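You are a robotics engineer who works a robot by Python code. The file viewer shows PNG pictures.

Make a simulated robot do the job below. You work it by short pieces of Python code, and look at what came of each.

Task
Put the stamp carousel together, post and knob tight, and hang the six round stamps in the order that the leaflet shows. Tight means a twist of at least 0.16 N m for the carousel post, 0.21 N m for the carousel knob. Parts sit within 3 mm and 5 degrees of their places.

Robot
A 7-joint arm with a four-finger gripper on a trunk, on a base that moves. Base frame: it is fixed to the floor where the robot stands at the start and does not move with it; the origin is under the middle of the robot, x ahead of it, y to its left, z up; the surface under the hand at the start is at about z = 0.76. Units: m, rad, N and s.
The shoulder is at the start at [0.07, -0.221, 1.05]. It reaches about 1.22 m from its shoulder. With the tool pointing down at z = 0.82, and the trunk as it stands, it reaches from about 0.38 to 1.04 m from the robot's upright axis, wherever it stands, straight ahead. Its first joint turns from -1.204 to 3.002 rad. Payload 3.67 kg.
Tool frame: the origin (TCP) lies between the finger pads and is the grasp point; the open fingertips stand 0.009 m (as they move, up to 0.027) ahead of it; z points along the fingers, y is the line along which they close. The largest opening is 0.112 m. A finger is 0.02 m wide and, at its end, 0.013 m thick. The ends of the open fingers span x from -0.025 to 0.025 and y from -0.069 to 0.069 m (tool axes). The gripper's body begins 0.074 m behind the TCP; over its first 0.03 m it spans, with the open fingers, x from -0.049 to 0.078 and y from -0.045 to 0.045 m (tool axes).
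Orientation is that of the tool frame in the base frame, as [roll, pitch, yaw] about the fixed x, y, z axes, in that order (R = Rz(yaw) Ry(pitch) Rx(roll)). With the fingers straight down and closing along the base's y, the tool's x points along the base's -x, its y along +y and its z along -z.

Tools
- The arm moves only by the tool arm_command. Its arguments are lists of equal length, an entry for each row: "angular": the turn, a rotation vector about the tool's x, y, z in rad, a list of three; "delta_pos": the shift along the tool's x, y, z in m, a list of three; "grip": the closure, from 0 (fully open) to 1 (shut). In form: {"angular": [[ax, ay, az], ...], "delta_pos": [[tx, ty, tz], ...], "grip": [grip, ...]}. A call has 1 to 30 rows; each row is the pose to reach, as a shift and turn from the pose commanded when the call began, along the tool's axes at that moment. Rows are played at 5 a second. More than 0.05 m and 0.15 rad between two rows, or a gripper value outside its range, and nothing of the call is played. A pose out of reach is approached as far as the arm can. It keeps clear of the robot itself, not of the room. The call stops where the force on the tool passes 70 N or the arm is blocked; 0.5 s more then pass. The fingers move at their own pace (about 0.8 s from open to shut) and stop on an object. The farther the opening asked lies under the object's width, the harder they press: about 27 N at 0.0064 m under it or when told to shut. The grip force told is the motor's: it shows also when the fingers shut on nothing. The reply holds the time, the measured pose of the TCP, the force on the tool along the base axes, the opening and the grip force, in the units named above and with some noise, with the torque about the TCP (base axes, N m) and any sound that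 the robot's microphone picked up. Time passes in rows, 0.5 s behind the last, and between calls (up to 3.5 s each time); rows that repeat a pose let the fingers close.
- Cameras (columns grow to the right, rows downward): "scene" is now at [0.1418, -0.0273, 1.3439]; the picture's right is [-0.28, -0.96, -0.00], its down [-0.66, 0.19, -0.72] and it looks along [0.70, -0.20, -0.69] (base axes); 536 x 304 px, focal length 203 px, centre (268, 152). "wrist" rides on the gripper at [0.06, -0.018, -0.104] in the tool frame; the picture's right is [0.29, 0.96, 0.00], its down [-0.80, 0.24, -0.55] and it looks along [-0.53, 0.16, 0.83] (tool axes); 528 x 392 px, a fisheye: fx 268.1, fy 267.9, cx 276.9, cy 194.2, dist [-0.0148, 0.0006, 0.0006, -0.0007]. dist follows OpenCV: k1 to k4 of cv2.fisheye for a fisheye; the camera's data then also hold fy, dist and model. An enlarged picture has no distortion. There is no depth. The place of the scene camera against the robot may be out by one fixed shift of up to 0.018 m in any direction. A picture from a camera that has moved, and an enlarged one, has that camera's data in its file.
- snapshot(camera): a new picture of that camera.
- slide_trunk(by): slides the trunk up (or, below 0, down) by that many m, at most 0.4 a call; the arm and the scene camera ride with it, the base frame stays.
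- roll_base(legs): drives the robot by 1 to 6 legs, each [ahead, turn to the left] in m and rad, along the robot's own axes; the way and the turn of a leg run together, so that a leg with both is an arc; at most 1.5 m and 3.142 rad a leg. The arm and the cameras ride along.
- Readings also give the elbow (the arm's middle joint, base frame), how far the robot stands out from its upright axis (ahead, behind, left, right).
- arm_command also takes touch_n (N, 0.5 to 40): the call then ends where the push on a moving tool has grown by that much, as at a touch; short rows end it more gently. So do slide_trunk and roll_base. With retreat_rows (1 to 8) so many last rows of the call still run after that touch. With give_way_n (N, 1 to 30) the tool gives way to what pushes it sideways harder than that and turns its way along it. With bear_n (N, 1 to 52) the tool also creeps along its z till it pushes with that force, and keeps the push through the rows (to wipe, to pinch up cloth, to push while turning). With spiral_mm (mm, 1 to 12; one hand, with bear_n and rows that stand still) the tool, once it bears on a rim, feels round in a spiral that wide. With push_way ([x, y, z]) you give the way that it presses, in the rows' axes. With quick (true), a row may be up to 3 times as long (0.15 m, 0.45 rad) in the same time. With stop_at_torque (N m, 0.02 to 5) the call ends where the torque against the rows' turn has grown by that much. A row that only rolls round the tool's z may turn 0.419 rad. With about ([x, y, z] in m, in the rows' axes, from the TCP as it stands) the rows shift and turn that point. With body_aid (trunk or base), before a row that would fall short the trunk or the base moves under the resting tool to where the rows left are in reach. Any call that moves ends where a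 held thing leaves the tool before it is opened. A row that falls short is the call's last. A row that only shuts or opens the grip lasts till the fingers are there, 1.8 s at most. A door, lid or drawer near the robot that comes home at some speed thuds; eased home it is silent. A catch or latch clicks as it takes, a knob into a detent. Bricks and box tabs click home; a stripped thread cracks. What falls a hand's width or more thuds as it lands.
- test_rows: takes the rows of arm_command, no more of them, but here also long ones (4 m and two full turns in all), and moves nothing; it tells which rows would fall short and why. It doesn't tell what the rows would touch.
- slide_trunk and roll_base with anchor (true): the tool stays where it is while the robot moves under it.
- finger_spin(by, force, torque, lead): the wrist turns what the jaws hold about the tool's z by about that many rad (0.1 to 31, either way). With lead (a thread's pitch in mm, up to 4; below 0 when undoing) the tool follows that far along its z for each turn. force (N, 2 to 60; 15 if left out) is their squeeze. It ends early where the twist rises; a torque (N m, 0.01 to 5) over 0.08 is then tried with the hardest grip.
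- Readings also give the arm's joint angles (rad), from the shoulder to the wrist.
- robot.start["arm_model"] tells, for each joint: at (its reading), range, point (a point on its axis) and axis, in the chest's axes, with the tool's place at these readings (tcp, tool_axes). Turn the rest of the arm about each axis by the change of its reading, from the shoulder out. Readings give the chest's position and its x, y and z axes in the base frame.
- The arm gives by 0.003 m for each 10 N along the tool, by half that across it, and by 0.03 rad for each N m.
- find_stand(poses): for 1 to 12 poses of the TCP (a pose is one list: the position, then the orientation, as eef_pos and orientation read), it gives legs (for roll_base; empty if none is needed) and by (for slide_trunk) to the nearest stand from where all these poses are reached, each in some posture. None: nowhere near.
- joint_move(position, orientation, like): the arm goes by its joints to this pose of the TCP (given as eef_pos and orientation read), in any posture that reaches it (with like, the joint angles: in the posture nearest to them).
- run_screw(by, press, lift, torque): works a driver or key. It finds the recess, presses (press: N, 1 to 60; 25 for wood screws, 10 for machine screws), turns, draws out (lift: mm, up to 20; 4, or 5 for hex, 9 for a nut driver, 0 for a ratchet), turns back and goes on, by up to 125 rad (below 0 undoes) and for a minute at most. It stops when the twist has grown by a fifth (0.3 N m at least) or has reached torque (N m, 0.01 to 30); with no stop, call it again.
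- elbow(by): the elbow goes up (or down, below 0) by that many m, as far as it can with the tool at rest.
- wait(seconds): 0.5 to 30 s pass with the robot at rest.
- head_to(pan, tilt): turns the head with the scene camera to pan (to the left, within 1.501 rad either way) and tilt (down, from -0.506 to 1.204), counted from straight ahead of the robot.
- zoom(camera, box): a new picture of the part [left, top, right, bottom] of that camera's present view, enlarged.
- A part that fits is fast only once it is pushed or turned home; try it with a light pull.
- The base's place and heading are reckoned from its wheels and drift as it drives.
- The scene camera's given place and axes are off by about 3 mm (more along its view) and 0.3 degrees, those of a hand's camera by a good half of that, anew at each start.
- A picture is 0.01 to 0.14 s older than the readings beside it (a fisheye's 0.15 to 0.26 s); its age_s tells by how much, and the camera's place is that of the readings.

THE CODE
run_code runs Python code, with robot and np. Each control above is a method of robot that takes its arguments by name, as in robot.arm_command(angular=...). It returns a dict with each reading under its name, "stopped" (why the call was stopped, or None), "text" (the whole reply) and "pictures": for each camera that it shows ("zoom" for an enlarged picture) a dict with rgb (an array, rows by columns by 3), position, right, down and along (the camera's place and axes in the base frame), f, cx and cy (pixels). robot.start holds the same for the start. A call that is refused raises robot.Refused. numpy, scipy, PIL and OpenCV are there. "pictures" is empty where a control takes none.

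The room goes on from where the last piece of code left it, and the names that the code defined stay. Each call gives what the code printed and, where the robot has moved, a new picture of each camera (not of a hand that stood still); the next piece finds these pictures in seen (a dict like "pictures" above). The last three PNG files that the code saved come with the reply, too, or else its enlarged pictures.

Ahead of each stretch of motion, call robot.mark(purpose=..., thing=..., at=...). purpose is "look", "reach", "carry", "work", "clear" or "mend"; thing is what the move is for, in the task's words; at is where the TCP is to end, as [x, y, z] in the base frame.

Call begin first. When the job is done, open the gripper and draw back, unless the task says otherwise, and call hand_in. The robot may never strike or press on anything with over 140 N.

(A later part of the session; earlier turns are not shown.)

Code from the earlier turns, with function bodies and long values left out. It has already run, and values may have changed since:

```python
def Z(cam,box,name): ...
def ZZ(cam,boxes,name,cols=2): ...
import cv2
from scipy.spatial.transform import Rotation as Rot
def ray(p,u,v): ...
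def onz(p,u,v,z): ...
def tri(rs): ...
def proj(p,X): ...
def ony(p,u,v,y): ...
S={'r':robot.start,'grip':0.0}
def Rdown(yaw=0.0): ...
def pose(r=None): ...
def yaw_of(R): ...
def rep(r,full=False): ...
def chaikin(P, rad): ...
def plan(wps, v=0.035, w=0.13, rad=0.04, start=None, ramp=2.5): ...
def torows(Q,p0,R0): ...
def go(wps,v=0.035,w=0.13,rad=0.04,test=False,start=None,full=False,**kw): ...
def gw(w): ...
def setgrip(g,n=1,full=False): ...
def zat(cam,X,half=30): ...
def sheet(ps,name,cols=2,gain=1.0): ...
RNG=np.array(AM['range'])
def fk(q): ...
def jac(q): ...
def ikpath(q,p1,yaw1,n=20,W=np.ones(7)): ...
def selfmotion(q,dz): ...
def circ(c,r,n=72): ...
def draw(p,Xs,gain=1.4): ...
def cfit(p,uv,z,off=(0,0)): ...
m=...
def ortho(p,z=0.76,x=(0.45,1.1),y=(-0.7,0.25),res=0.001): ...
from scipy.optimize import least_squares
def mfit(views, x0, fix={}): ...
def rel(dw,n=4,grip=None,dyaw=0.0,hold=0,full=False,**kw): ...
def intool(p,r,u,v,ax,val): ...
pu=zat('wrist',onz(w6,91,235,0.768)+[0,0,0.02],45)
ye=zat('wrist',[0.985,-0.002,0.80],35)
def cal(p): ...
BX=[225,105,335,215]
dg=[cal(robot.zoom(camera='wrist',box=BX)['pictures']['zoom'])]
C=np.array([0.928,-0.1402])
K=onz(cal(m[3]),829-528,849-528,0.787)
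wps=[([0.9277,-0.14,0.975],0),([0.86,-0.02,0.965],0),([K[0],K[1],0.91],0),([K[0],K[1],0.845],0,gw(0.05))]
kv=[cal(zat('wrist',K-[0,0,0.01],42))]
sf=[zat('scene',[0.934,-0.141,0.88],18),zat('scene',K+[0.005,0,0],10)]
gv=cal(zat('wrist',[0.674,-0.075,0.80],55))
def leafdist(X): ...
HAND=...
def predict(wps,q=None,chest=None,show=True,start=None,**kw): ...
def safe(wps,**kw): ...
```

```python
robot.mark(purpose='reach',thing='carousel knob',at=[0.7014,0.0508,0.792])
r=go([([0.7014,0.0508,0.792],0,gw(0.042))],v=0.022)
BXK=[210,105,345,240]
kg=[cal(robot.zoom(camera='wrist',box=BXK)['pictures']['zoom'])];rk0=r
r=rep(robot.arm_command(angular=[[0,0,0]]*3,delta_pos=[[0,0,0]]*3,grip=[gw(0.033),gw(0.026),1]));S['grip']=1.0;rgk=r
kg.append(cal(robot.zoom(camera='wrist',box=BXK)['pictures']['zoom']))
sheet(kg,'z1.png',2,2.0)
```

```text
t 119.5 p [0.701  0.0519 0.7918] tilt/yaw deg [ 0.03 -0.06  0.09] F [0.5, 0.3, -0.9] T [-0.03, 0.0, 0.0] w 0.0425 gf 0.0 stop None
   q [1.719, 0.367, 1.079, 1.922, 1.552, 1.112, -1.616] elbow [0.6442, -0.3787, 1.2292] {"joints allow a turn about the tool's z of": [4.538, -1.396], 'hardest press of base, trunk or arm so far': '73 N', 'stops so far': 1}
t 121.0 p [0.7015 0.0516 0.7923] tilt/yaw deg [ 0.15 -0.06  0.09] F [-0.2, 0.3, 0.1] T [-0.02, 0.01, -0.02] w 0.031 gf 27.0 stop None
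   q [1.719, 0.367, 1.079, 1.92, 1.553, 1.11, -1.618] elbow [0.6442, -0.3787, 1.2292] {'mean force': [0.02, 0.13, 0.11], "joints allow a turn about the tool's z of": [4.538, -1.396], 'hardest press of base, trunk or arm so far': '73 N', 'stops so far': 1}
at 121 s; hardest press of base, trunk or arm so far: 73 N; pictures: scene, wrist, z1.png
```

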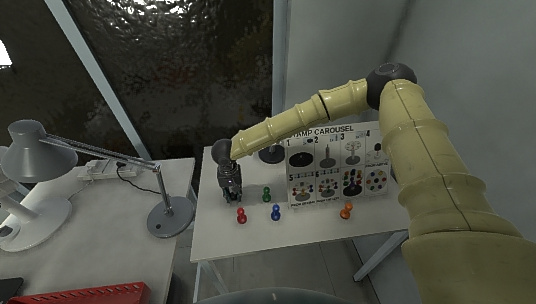

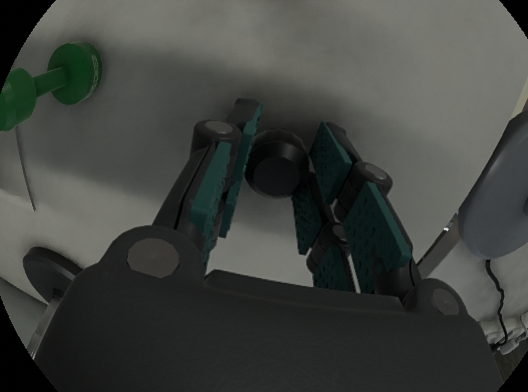

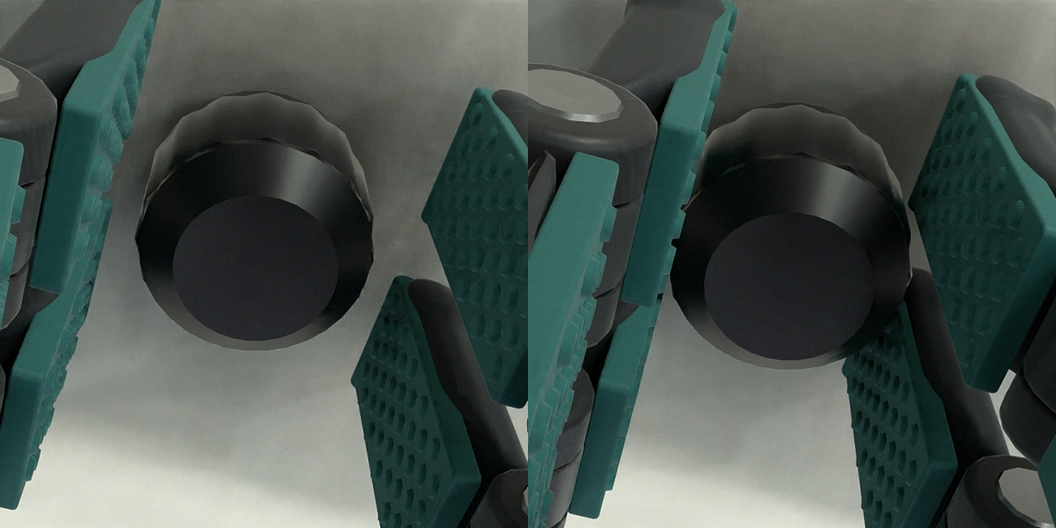

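```python
wps=[([0.705,0.05,0.90],0),([0.85,-0.01,0.985],0),([C[0],C[1],0.99],0),([C[0],C[1],0.962],0)]
safe(wps)
robot.mark(purpose='carry',thing='carousel knob',at=[C[0],C[1],0.936])
r=go(wps,v=0.032,rad=[0.05,0.06,0.015])
kg.append(cal(robot.zoom(camera='wrist',box=BXK)['pictures']['zoom']));rk2=r
kh=cal(zat('wrist',[C[0],C[1],0.905],45))
sheet([kg[-1],kh],'z1.png',2,2.0)
sf=zat('scene',[0.934,-0.141,0.925],12);sheet([cv2.resize(sf['rgb'],None,fx=2,fy=2)],'z2.png',1,1.3)
```

```text
pred n 16 q [ 1.83  0.57  1.19  1.49  1.82  1.36 -2.29] elbow [ 0.593 -0.472  1.277] | min elbow y -0.473 forearm-leaf 0.074 hand-leaf 0.062 joint margin 0.57 hand y -0.190 |q6| 1.12 hand x 0.978
t 125.3 p [ 0.9273 -0.1399  0.9634] tilt/yaw deg [ 0.15 -0.06  0.09] F [-1.0, -1.2, 1.0] T [0.03, 0.02, -0.01] w 0.031 gf 26.3 stop None
   q [1.845, 0.569, 1.178, 1.497, 1.822, 1.349, -2.285] elbow [0.5928, -0.4704, 1.2817] {"joints allow a turn about the tool's z of": [5.76, -0.698], 'hardest press of base, trunk or arm so far': '73 N', 'stops so far': 1}
at 125 s; hardest press of base, trunk or arm so far: 73 N; pictures: scene, wrist, z1.png, z2.png
```

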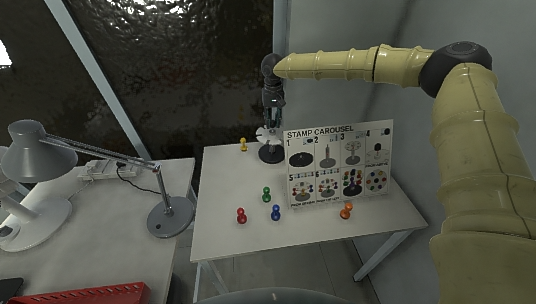

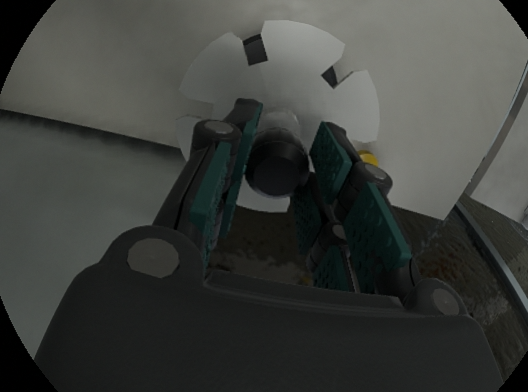

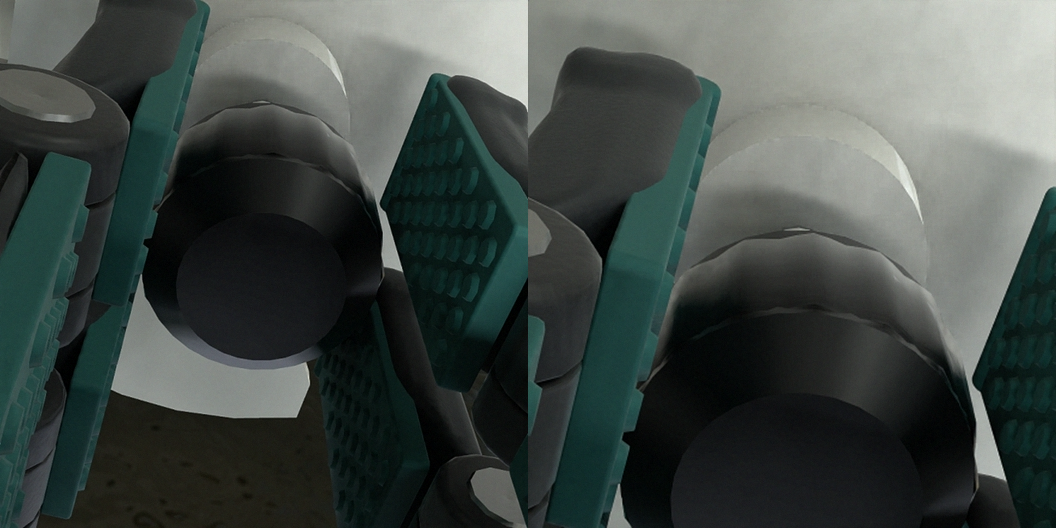

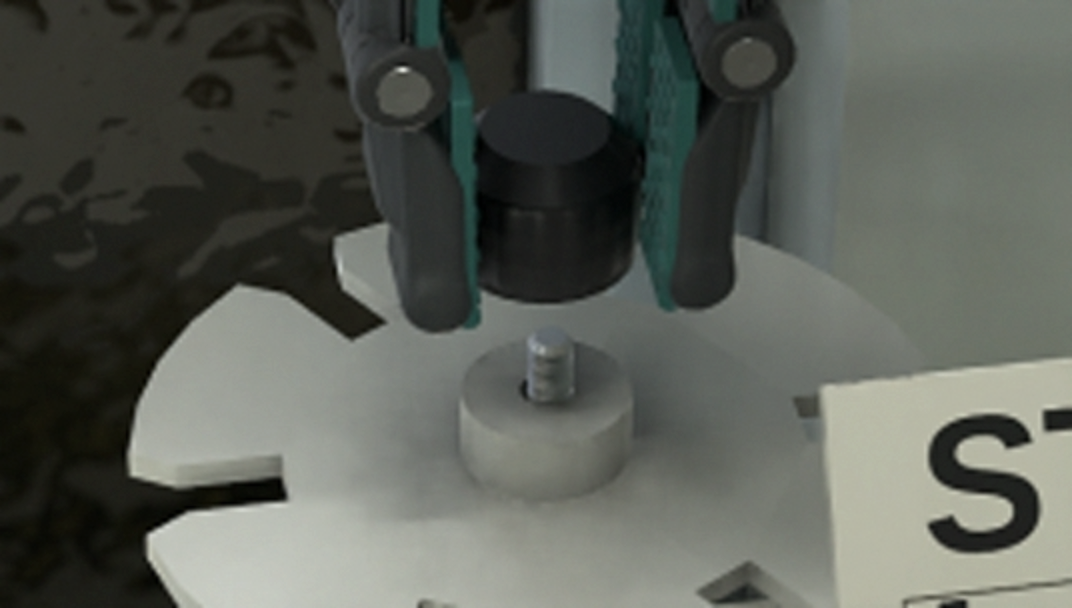

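```python
print('knob in tool',intool(kg[-1],rk2,261,287,2,0.003),'hub',mfit([(kh,[(700,185),(745,148),(800,135),(860,150),(905,192),(928,255)],(528,0))],[0.928,-0.14,0.901,0.015],{2:0.9015,3:0.015}))
robot.mark(purpose='carry',thing='carousel knob',at=[C[0],C[1],0.936])
r=rep(robot.elbow(by=0.1))
assert not r['stopped']
p0,_=pose()
r=rel([C[0]-p0[0],C[1]-p0[1],0.930-p0[2]],n=10,touch_n=4)
sf=zat('scene',[0.934,-0.141,0.915],12);sheet([cv2.resize(sf['rgb'],None,fx=2,fy=2)],'z2.png',1,1.5)
```

```text
knob in tool [0.0001 0.0003 0.003 ] hub (array([ 0.9289, -0.1387,  0.9015,  0.015 ]), np.float64(0.2))
t 126.8 p [ 0.9271 -0.1403  0.9631] tilt/yaw deg [ 0.21  0.   -0.09] F [0.4, -0.4, 0.2] T [0.02, 0.01, 0.0] w 0.031 gf 26.2 stop None
   q [2.068, 0.438, 0.794, 1.499, 2.114, 1.114, -2.388] elbow [0.5855, -0.4145, 1.3792] {'hardest press of base, trunk or arm so far': '73 N', 'stops so far': 1}
t 128.7 p [ 0.9295 -0.1409  0.9455] tilt/yaw deg [ 0.21 -0.11  0.03] F [-0.6, 1.3, 1.9] T [-0.01, 0.01, 0.01] w 0.031 gf 27.1 stop stopped in row 7: the force on the tool changed by as much as was asked; the commanded pose now lies on the row's line, as far along as the tool got
   q [2.046, 0.436, 0.792, 1.496, 2.1, 1.096, -2.384] elbow [0.5915, -0.4176, 1.3697] {"joints allow a turn about the tool's z of": [5.76, -0.698], 'hardest press of base, trunk or arm so far': '73 N', 'stops so far': 1, 'stopped in row 7': "the force on the tool changed by as much as was asked; the commanded pose now lies on the row's line, as far along as the tool got"}
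at 129 s; hardest press of base, trunk or arm so far: 73 N; pictures: scene, wrist, z2.png
```

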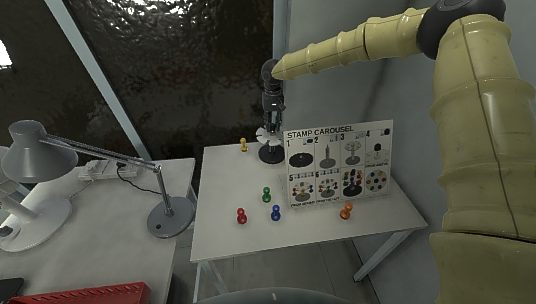

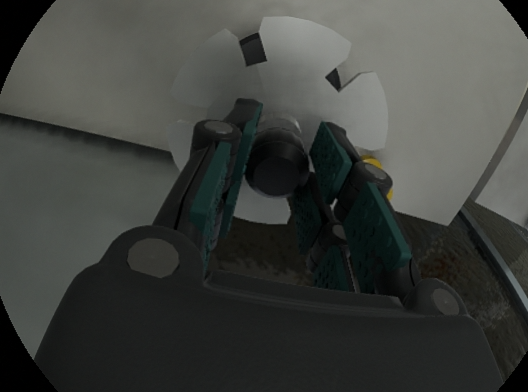

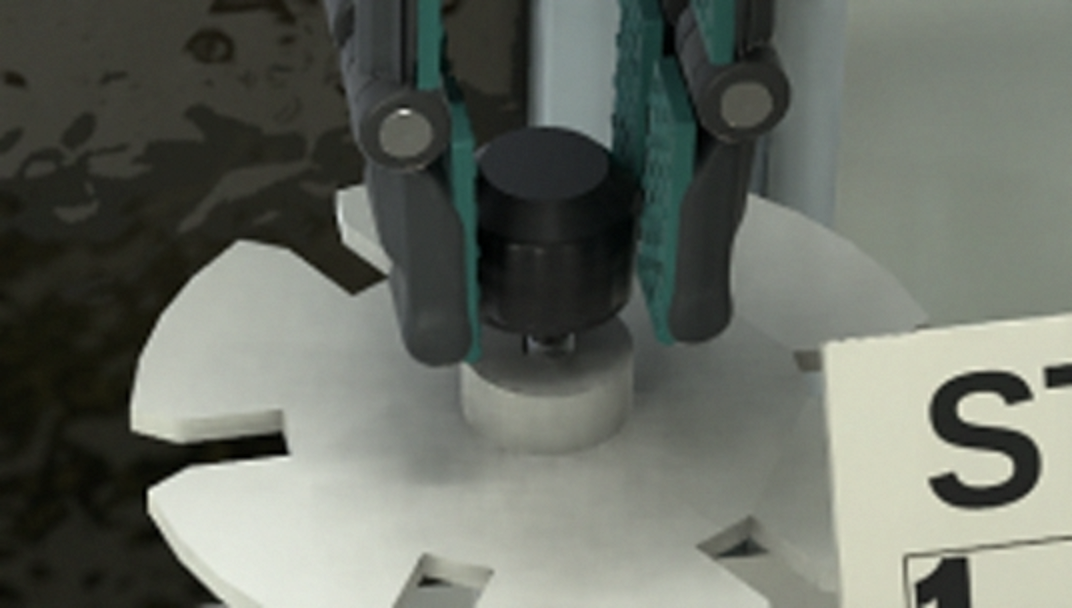

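```python
robot.mark(purpose='carry',thing='carousel knob',at=[C[0],C[1],0.936])
r=rel([-0.0015,0.001,0],n=3,hold=7,bear_n=4)
sf=zat('scene',[0.934,-0.141,0.915],12);sheet([cv2.resize(sf['rgb'],None,fx=2,fy=2)],'z2.png',1,1.5)
```

```text
t 130.8 p [ 0.9264 -0.1392  0.946 ] tilt/yaw deg [ 0.09 -0.11  0.09] F [1.2, -1.1, 3.6] T [-0.02, -0.04, 0.02] w 0.031 gf 26.7 stop None
   q [2.047, 0.436, 0.792, 1.503, 2.096, 1.094, -2.377] elbow [0.5884, -0.417, 1.3711] {'mean force': [1.29, -0.98, 3.82], "joints allow a turn about the tool's z of": [5.76, -0.698], 'hardest press of base, trunk or arm so far': '73 N', 'stops so far': 1}
at 131 s; hardest press of base, trunk or arm so far: 73 N; pictures: scene, wrist, z2.png
```

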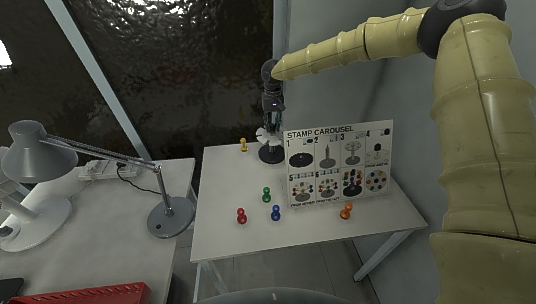

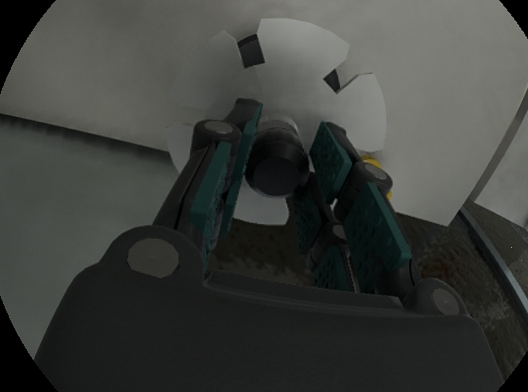

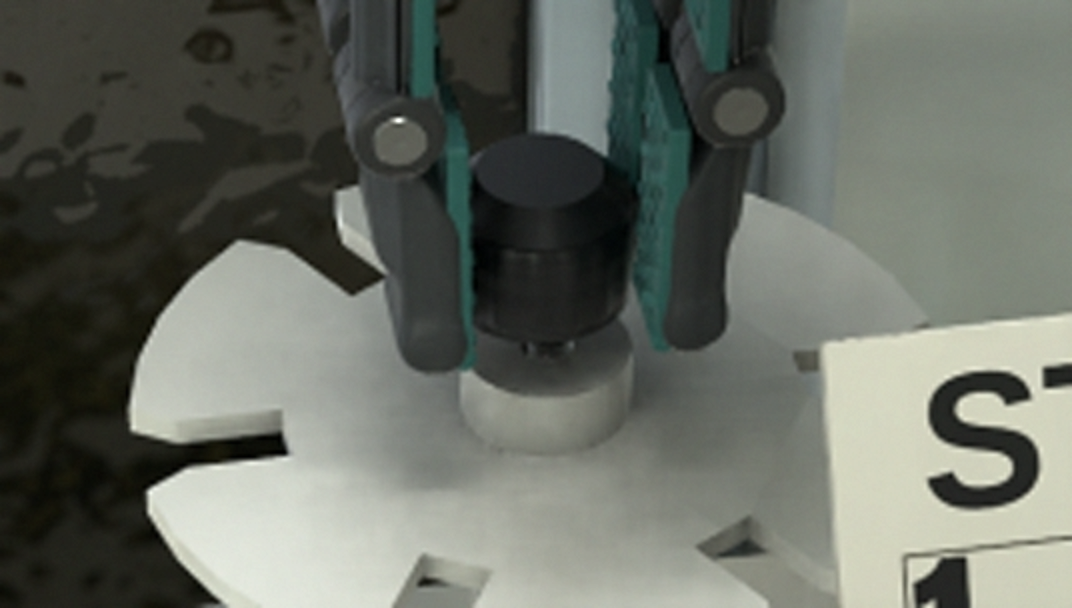

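```python
kh=cal(zat('wrist',[C[0],C[1],0.92],60));kd=cal(zat('wrist',[C[0],C[1],0.888],110));rk3=S['r']
sheet([kh,kd],'z1.png',2,1.8)
print(kh['position'],kd['position'])
```

```text
[ 0.8679 -0.1564  1.0487] [ 0.8679 -0.1564  1.0487]
at 131 s; hardest press of base, trunk or arm so far: 73 N; pictures: z1.png
```

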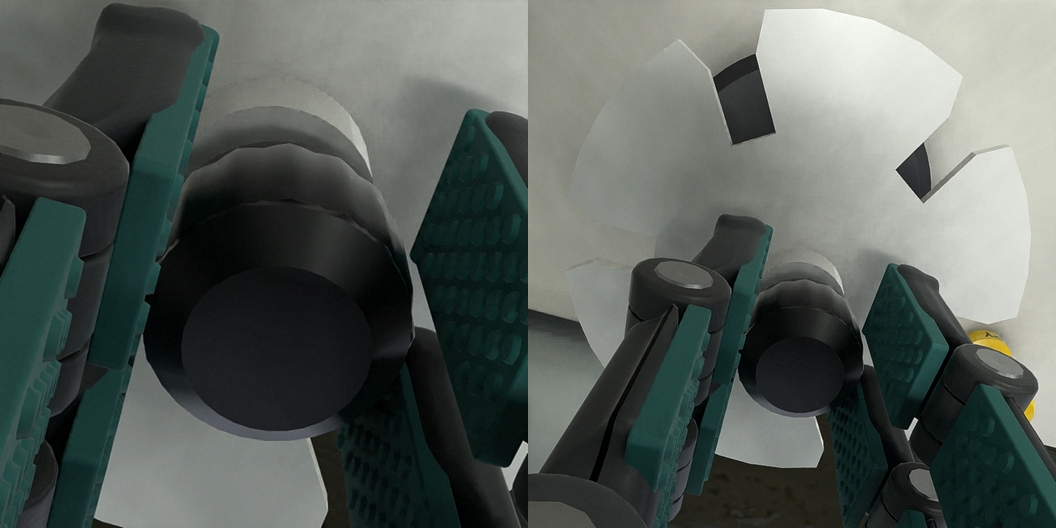

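```python
DM={'i':(0.04685,7.85),'m':(0.065,5.7),'o':(0.0736,9.0)}
def discpt(a,k,kind,s):
    r_,d_=DM[kind];t=np.radians(a[3]+60*k+s*d_);return np.array([a[0]+r_*np.cos(t),a[1]+r_*np.sin(t),a[2]])
def discfit(obs,x0,fixz=None):
    def full(x): return np.array([x[0],x[1],x[2] if fixz is None else fixz,x[3]])
    def res(x): return np.concatenate([proj(p,discpt(full(x),k,kind,s))[0]-np.array(uv) for p,k,kind,s,uv in obs])
    s=least_squares(res,x0,x_scale=[1e-3,1e-3,1e-3,1]);return full(s.x),np.abs(s.fun).max().round(1)
obs=[(kd,3,'i',1,(732-528,145)),(kd,3,'i',-1,(776-528,134)),(kd,2,'i',1,(894-528,170)),(kd,2,'i',-1,(923-528,203)),(kd,3,'o',1,(678-528,40)),(kd,3,'o',-1,(765-528,10)),(kd,2,'o',1,(962-528,75)),(kd,2,'o',-1,(1012-528,147)),(kd,1,'o',1,(1018-528,318)),(kd,0,'o',-1,(815-528,467))]
print(discfit(obs,[0.928,-0.14,0.889,30]))
for z in (0.788,0.7895): print('knob on table: top r',cfit(kv[0],[(157,304),(256,209),(356,304),(256,398)],z),cfit(kg[0],[(173,268),(256,196),(339,268),(256,341)],z))
for rr in (0.0102,0.0104): print('knob top',mfit([(kh,[(181,348),(276,266),(371,348),(276,430)],(0,0))],[0.928,-0.14,0.942,rr],{3:rr}))
print('knob foot',mfit([(kh,[(192,176),(229,153),(275,142),(325,151),(359,175)],(0,0))],[0.928,-0.14,0.917,0.0165],{2:0.917,3:0.0165}))
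print('hub',mfit([(kh,[(200,138),(235,113),(278,106),(325,120),(360,155)],(0,0))],[0.928,-0.14,0.902,0.015],{2:0.902,3:0.015}))
print('pin when disc set',onz(dg[-1],251,352,0.9145),'hub',cfit(dg[-1],[(160,205),(255,171),(350,205),(392,295),(350,385),(255,417)],0.9015))
```

```text
(array([ 0.9276, -0.1397,  0.8895, 31.6867]), np.float64(2.1))
knob on table: top r (array([0.7015, 0.0508]), np.float64(0.01065), np.float64(0.0)) (array([0.6987, 0.0499]), np.float64(0.0102), np.float64(2e-05))
knob on table: top r (array([0.7009, 0.0507]), np.float64(0.01055), np.float64(0.0)) (array([0.6979, 0.0497]), np.float64(0.01006), np.float64(2e-05))
knob top (array([ 0.9254, -0.1393,  0.9455,  0.0102]), np.float64(0.02))
knob top (array([ 0.9265, -0.139 ,  0.9435,  0.0104]), np.float64(0.03))
knob foot (array([ 0.9289, -0.1382,  0.917 ,  0.0165]), np.float64(0.33))
hub (array([ 0.9279, -0.1392,  0.902 ,  0.015 ]), np.float64(0.36))
pin when disc set [ 0.9274 -0.1408  0.9145] hub (array([ 0.9284, -0.14  ]), np.float64(0.01512), np.float64(0.00014))
at 131 s; hardest press of base, trunk or arm so far: 73 N; pictures: none, as the robot has not moved
```

```python
robot.mark(purpose='carry',thing='carousel knob',at=[0.9275,-0.1402,0.936])
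r=rel([0.0007,-0.0008,0],n=4,hold=8,bear_n=4)
sf=zat('scene',[0.934,-0.141,0.915],12);sheet([cv2.resize(sf['rgb'],None,fx=2,fy=2)],'z2.png',1,1.5)
```

```text
t 133.6 p [ 0.9261 -0.1395  0.9447] tilt/yaw deg [-0.09  0.   -0.03] F [-1.5, -2.4, 2.8] T [-0.08, 0.04, 0.01] w 0.031 gf 26.6 stop None
   q [2.046, 0.436, 0.792, 1.501, 2.094, 1.098, -2.377] elbow [0.5923, -0.4179, 1.371] {'mean force': [-0.96, -0.9, 3.35], "joints allow a turn about the tool's z of": [5.76, -0.698], 'hardest press of base, trunk or arm so far': '73 N', 'stops so far': 1}
at 134 s; hardest press of base, trunk or arm so far: 73 N; pictures: scene, wrist, z2.png
```

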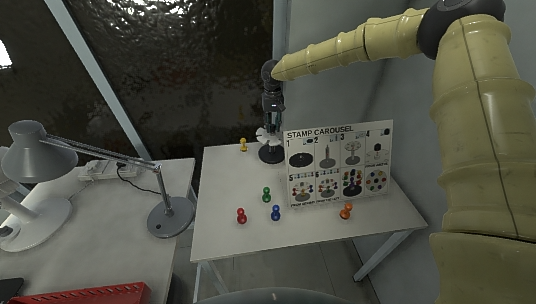

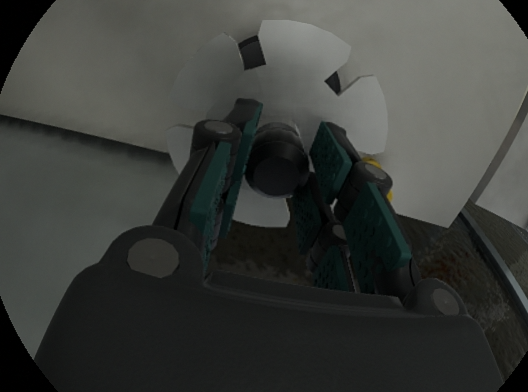

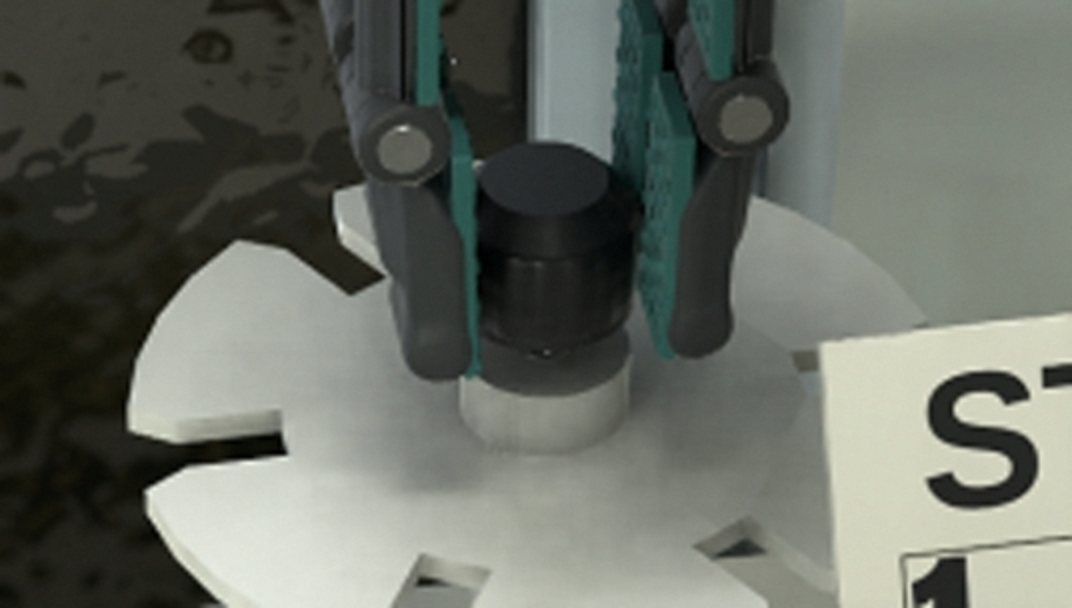

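```python
robot.mark(purpose='work',thing='carousel knob',at=[0.927,-0.140,0.932])
ang=[0.05,0.15,0.3,0.5,0.7,0.9,1.1,1.3,1.5,1.7,1.85,1.95]
r=rep(robot.arm_command(angular=[[0,0,a] for a in ang],delta_pos=[[0,0,a/(2*np.pi)*0.00125] for a in ang],grip=[1]*len(ang),bear_n=5,stop_at_torque=0.12))
sf=zat('scene',[0.934,-0.141,0.915],12);sheet([cv2.resize(sf['rgb'],None,fx=2,fy=2)],'z2.png',1,1.5)
kg.append(cal(robot.zoom(camera='wrist',box=BXK)['pictures']['zoom']));sheet(kg[-2:],'z1.png',2,2.0)
```

```text
t 136.4 p [ 0.9292 -0.138   0.9393] tilt/yaw deg [  -0.03    0.06 -111.88] F [4.6, 1.7, 6.4] T [-0.01, 0.06, 0.03] w 0.031 gf 25.9 stop None
   q [2.157, 0.29, 0.536, 1.494, 2.372, 0.934, -0.572] elbow [0.5839, -0.3522, 1.4244] {"joints allow a turn about the tool's z of": [3.84, -2.618], 'hardest press of base, trunk or arm so far': '73 N', 'stops so far': 1}
at 136 s; hardest press of base, trunk or arm so far: 73 N; pictures: scene, wrist, z2.png, z1.png
```

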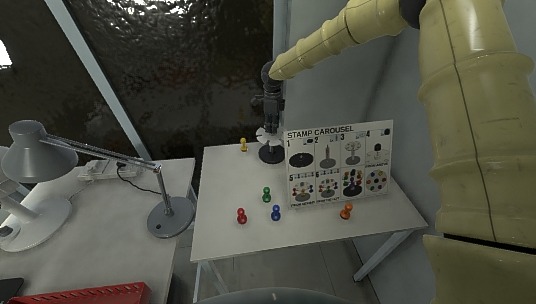

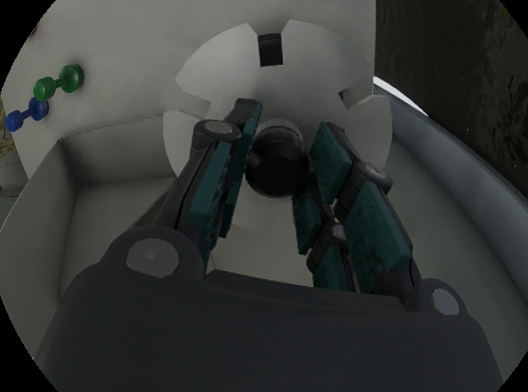

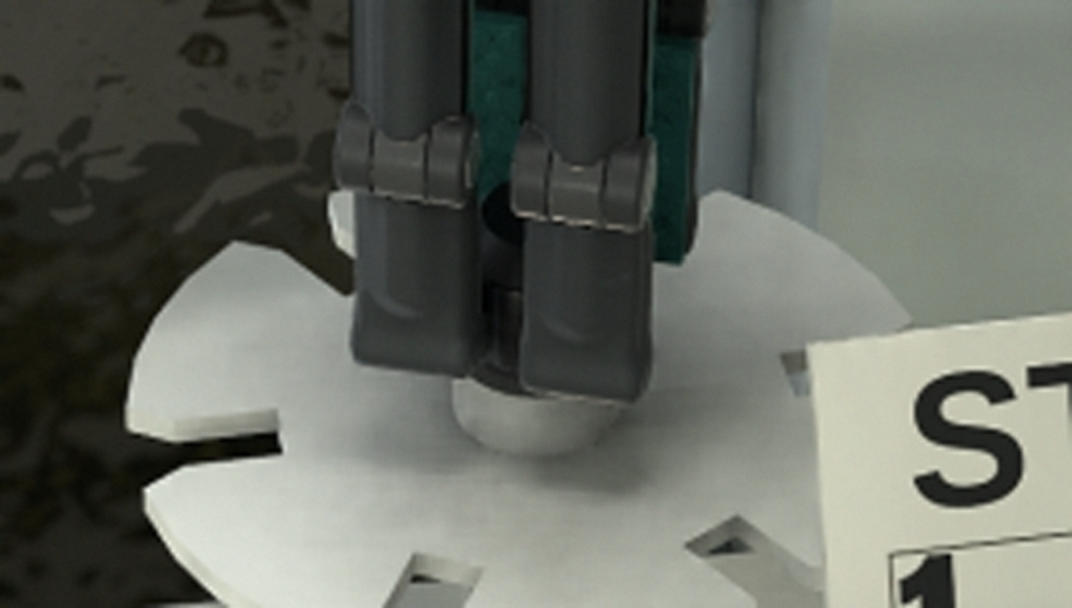

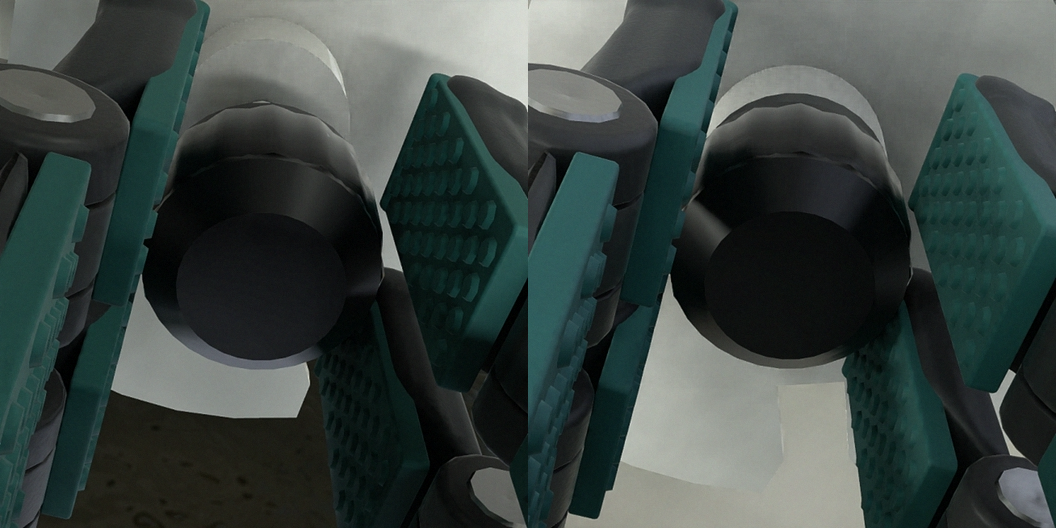

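```python
robot.mark(purpose='work',thing='carousel knob',at=[0.928,-0.139,0.933])
r=rep(robot.finger_spin(by=31,force=15,torque=0.28,lead=1.25),True)
sf=zat('scene',[0.934,-0.141,0.90],16);sheet([cv2.resize(sf['rgb'],None,fx=2,fy=2)],'z2.png',1,1.5)
kg.append(cal(robot.zoom(camera='wrist',box=BXK)['pictures']['zoom']));sheet(kg[-2:],'z1.png',2,2.0)
```

```text
time_s: 193.4
eef_pos: [0.9273, -0.1414, 0.9348]
orientation: [3.137, 0.0, -0.112]
wrist_force: [-0.7, 0.0, 0.1]
mean force: [-0.51, 0.22, 0.21]
wrist_torque: [-0.02, 0.02, -0.02]
grip_width: 0.0468
grasp_force: 0.0
joint angles: [1.976, 0.482, 0.894, 1.497, 1.995, 1.155, 0.916]
elbow: [0.5913, -0.4374, 1.3392]
trunk travel left (down, up): [-0.62, 0.22]
robot x, y, heading: [0.081, -0.0028, 0.002]
stands out: [0.938, 0.28, 0.3, 0.536]
chest position: [0.0787, -0.001, 1.1729]
chest axes: [[1.0, 0.0015, -0.0003], [-0.0015, 1.0, 0.0005], [0.0003, -0.0005, 1.0]]
head pan, tilt: [-0.152, 0.759]
hardest press of base, trunk or arm so far: 73 N
stops so far: 1
fingers rolled: 24.312
strokes: 10
stopped: the twist at the wrist rose to the torque asked for
at 193 s; hardest press of base, trunk or arm so far: 73 N; pictures: scene, wrist, z2.png, z1.png
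```

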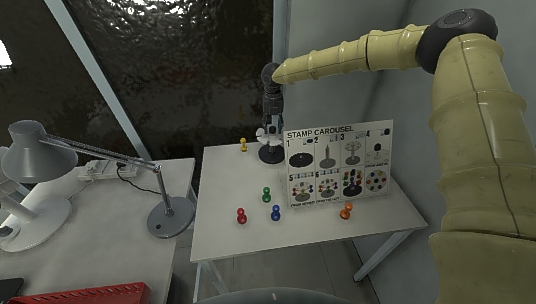

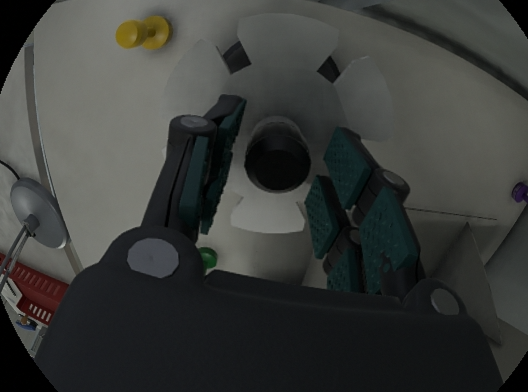

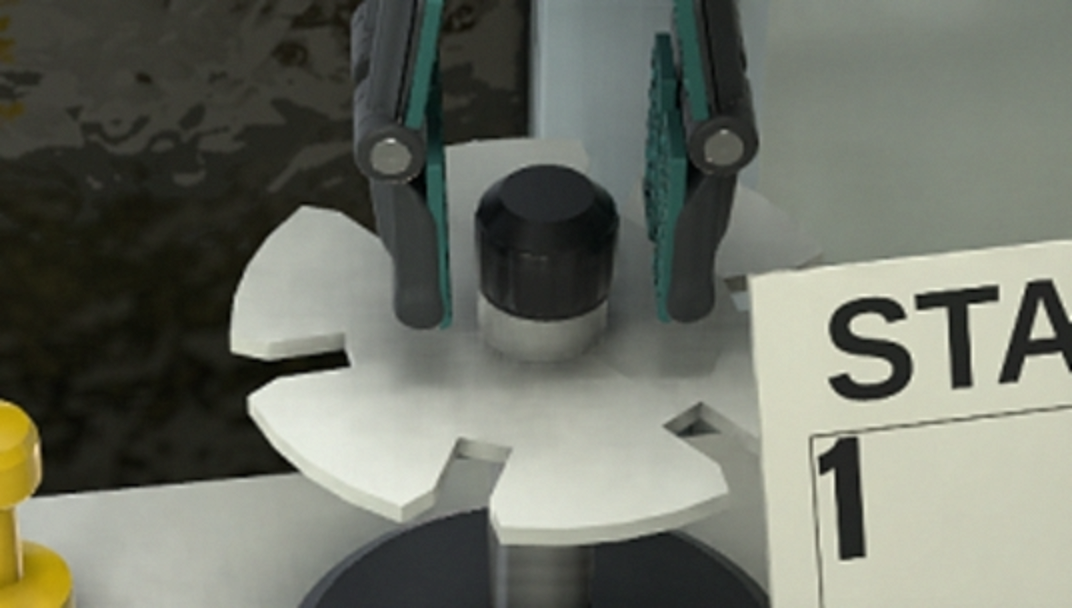

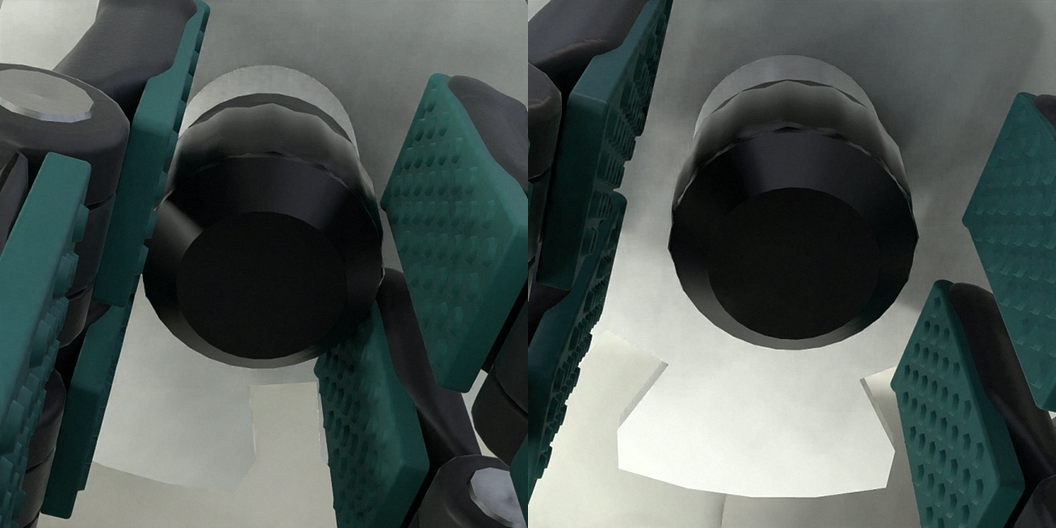

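```python
w7=seen['wrist']
kd2=zat('wrist',[C[0],C[1],0.888],118);rk4=S['r']
pu2=zat('wrist',[0.897,-0.588,0.79],22);ye2=zat('wrist',[0.982,-0.003,0.80],35)
sheet([cv2.resize(kd2['rgb'],None,fx=2,fy=2)],'z1.png',1,1.8)
sheet([pu2,ye2],'z2.png',2,1.8)
sheet([cv2.resize(w7['rgb'],None,fx=2,fy=2)],'z3.png',1,1.8)
```

```text
at 193 s; hardest press of base, trunk or arm so far: 73 N; pictures: z1.png, z2.png, z3.png
```

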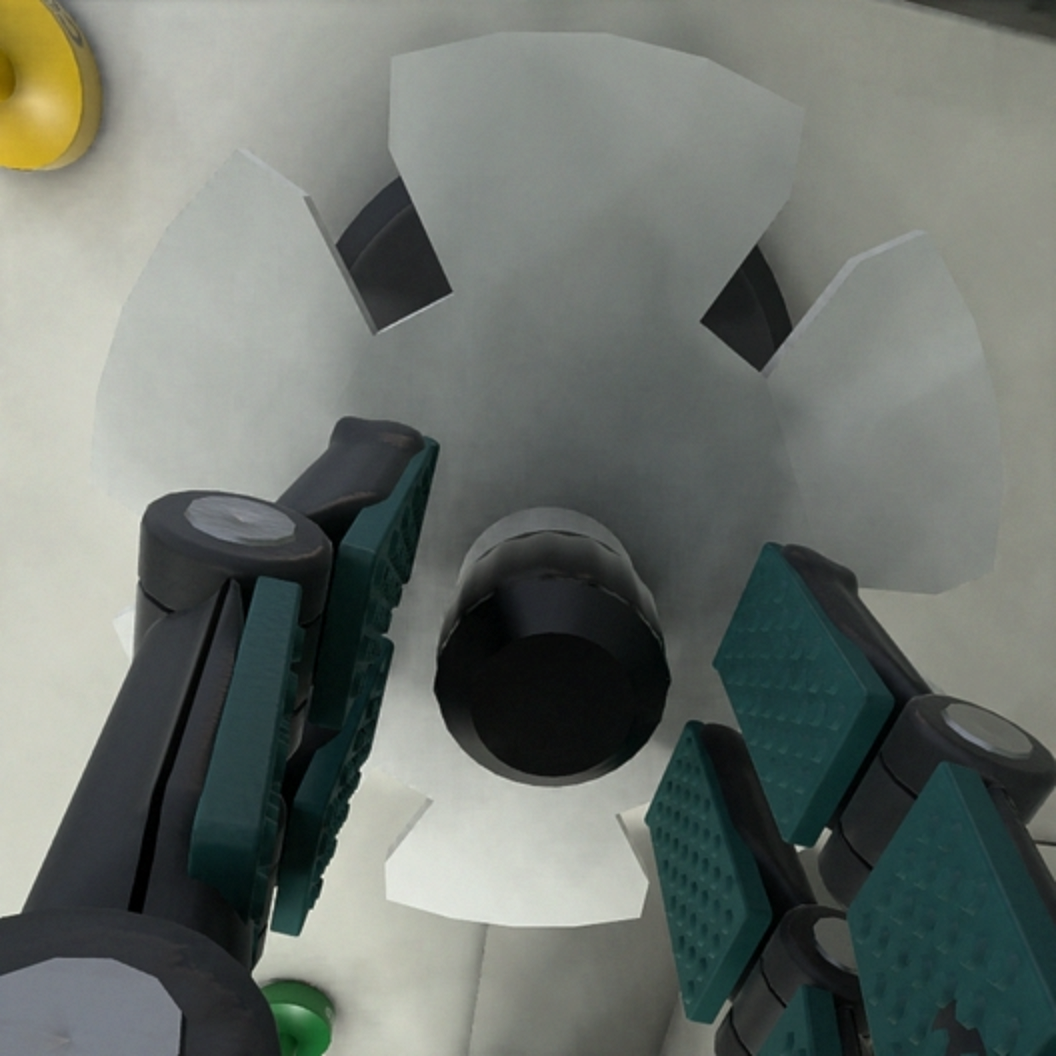

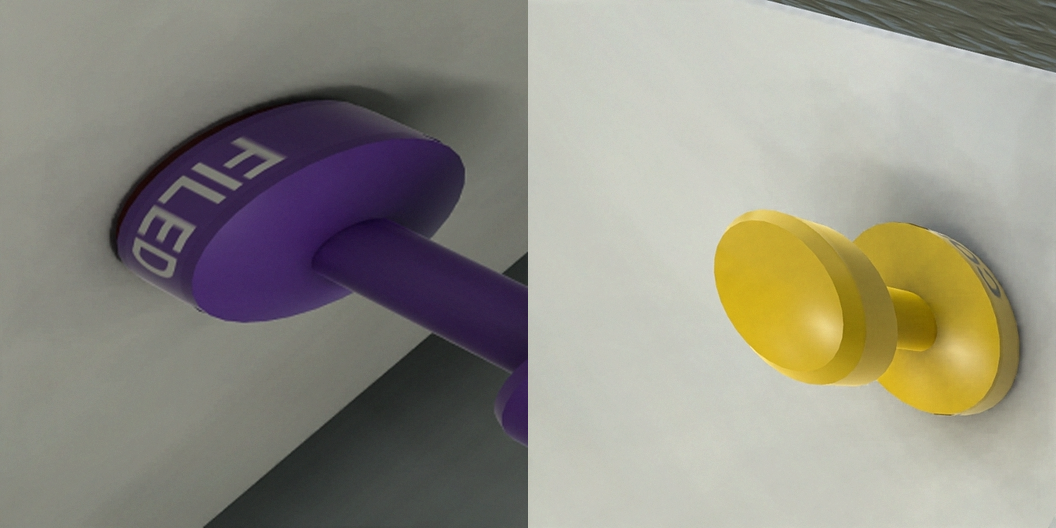

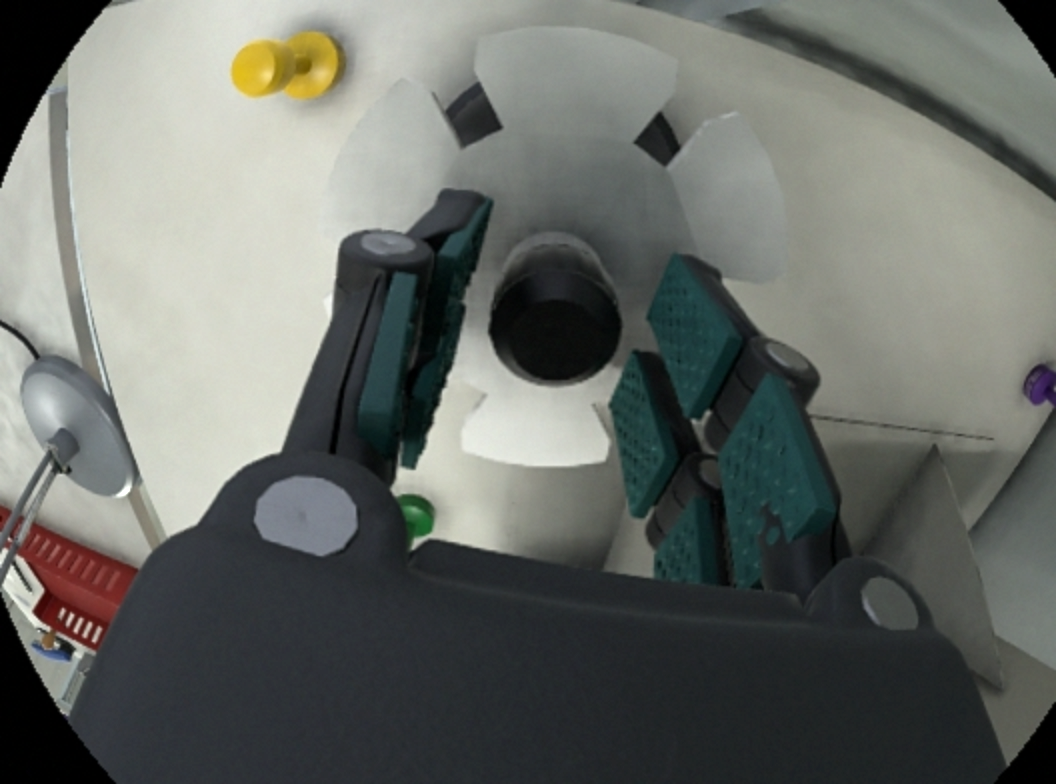

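```python
def ob2(p,L): return [(p,k,kind,s,((u-0.5)/2,(v-0.5)/2)) for k,kind,s,u,v in L]
L=[(0,'i',1,377,335),(0,'i',-1,453,292),(0,'o',1,238,150),(0,'o',-1,391,56),(0,'m',1,303,196),(0,'m',-1,388,147),(5,'i',1,700,321),(5,'i',-1,766,377),(5,'o',1,803,107),(5,'o',-1,925,232),(2,'i',1,431,800),(2,'m',1,386,862),(2,'o',1,387,900),(3,'i',-1,616,814),(3,'m',-1,648,883),(3,'o',-1,640,918)]
print('raw',discfit(ob2(kd2,L),[0.928,-0.14,0.889,35]))
D,_=discfit(ob2(cal(kd2),L),[0.928,-0.14,0.889,35]);print('cal',D)
print('knob top',mfit([(kg[-1],[(707,263),(793,188),(879,263),(793,339)],(528,0))],[0.928,-0.14,0.93,0.01055],{3:0.01055}))
Y=tri([ray(cal(ye2),779-528,296),ray(cal(ye),808-528,826-528)]);print('yellow',Y)
print('purple foot top',tri([ray(cal(pu2),329,230),ray(cal(pu),341,746-528)]),onz(cal(pu2),329,230,0.776))
# stamp profile from the scene camera's side view
sy=zat('scene',[0.988,-0.003,0.80],10)
sheet([cv2.resize(sy['rgb'],None,fx=2,fy=2)],'z1.png',1,1.2)
for u,v in [(760,12),(900,75),(1054,170)]: print('far edge',onz(cal(w7),u/2,v/2,0.762))
print('right edge',onz(cal(pu2),205,525,0.762),onz(cal(pu),33,630-528,0.762))
```

```text
raw (array([ 0.9302, -0.1417,  0.8913, 34.6453]), np.float64(2.0))
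cal [ 0.9282 -0.1421  0.89   34.6453]
knob top (array([ 0.9295, -0.1424,  0.9313,  0.0106]), np.float64(0.01))
yellow (array([ 0.9826, -0.0039,  0.8236]), [0.0012477262732800063, 0.0012477262732801763])
purple foot top (array([ 0.8961, -0.5522,  0.7923]), [0.0011777897818513294, 0.0011777897818512765]) [ 0.8903 -0.5777  0.776 ]
far edge [ 1.0481 -0.2263  0.762 ]
far edge [ 1.0478 -0.3179  0.762 ]
far edge [ 1.0519 -0.4805  0.762 ]
right edge [ 0.8241 -0.6393  0.762 ] [ 0.754  -0.6456  0.762 ]
at 193 s; hardest press of base, trunk or arm so far: 73 N; pictures: z1.png
```

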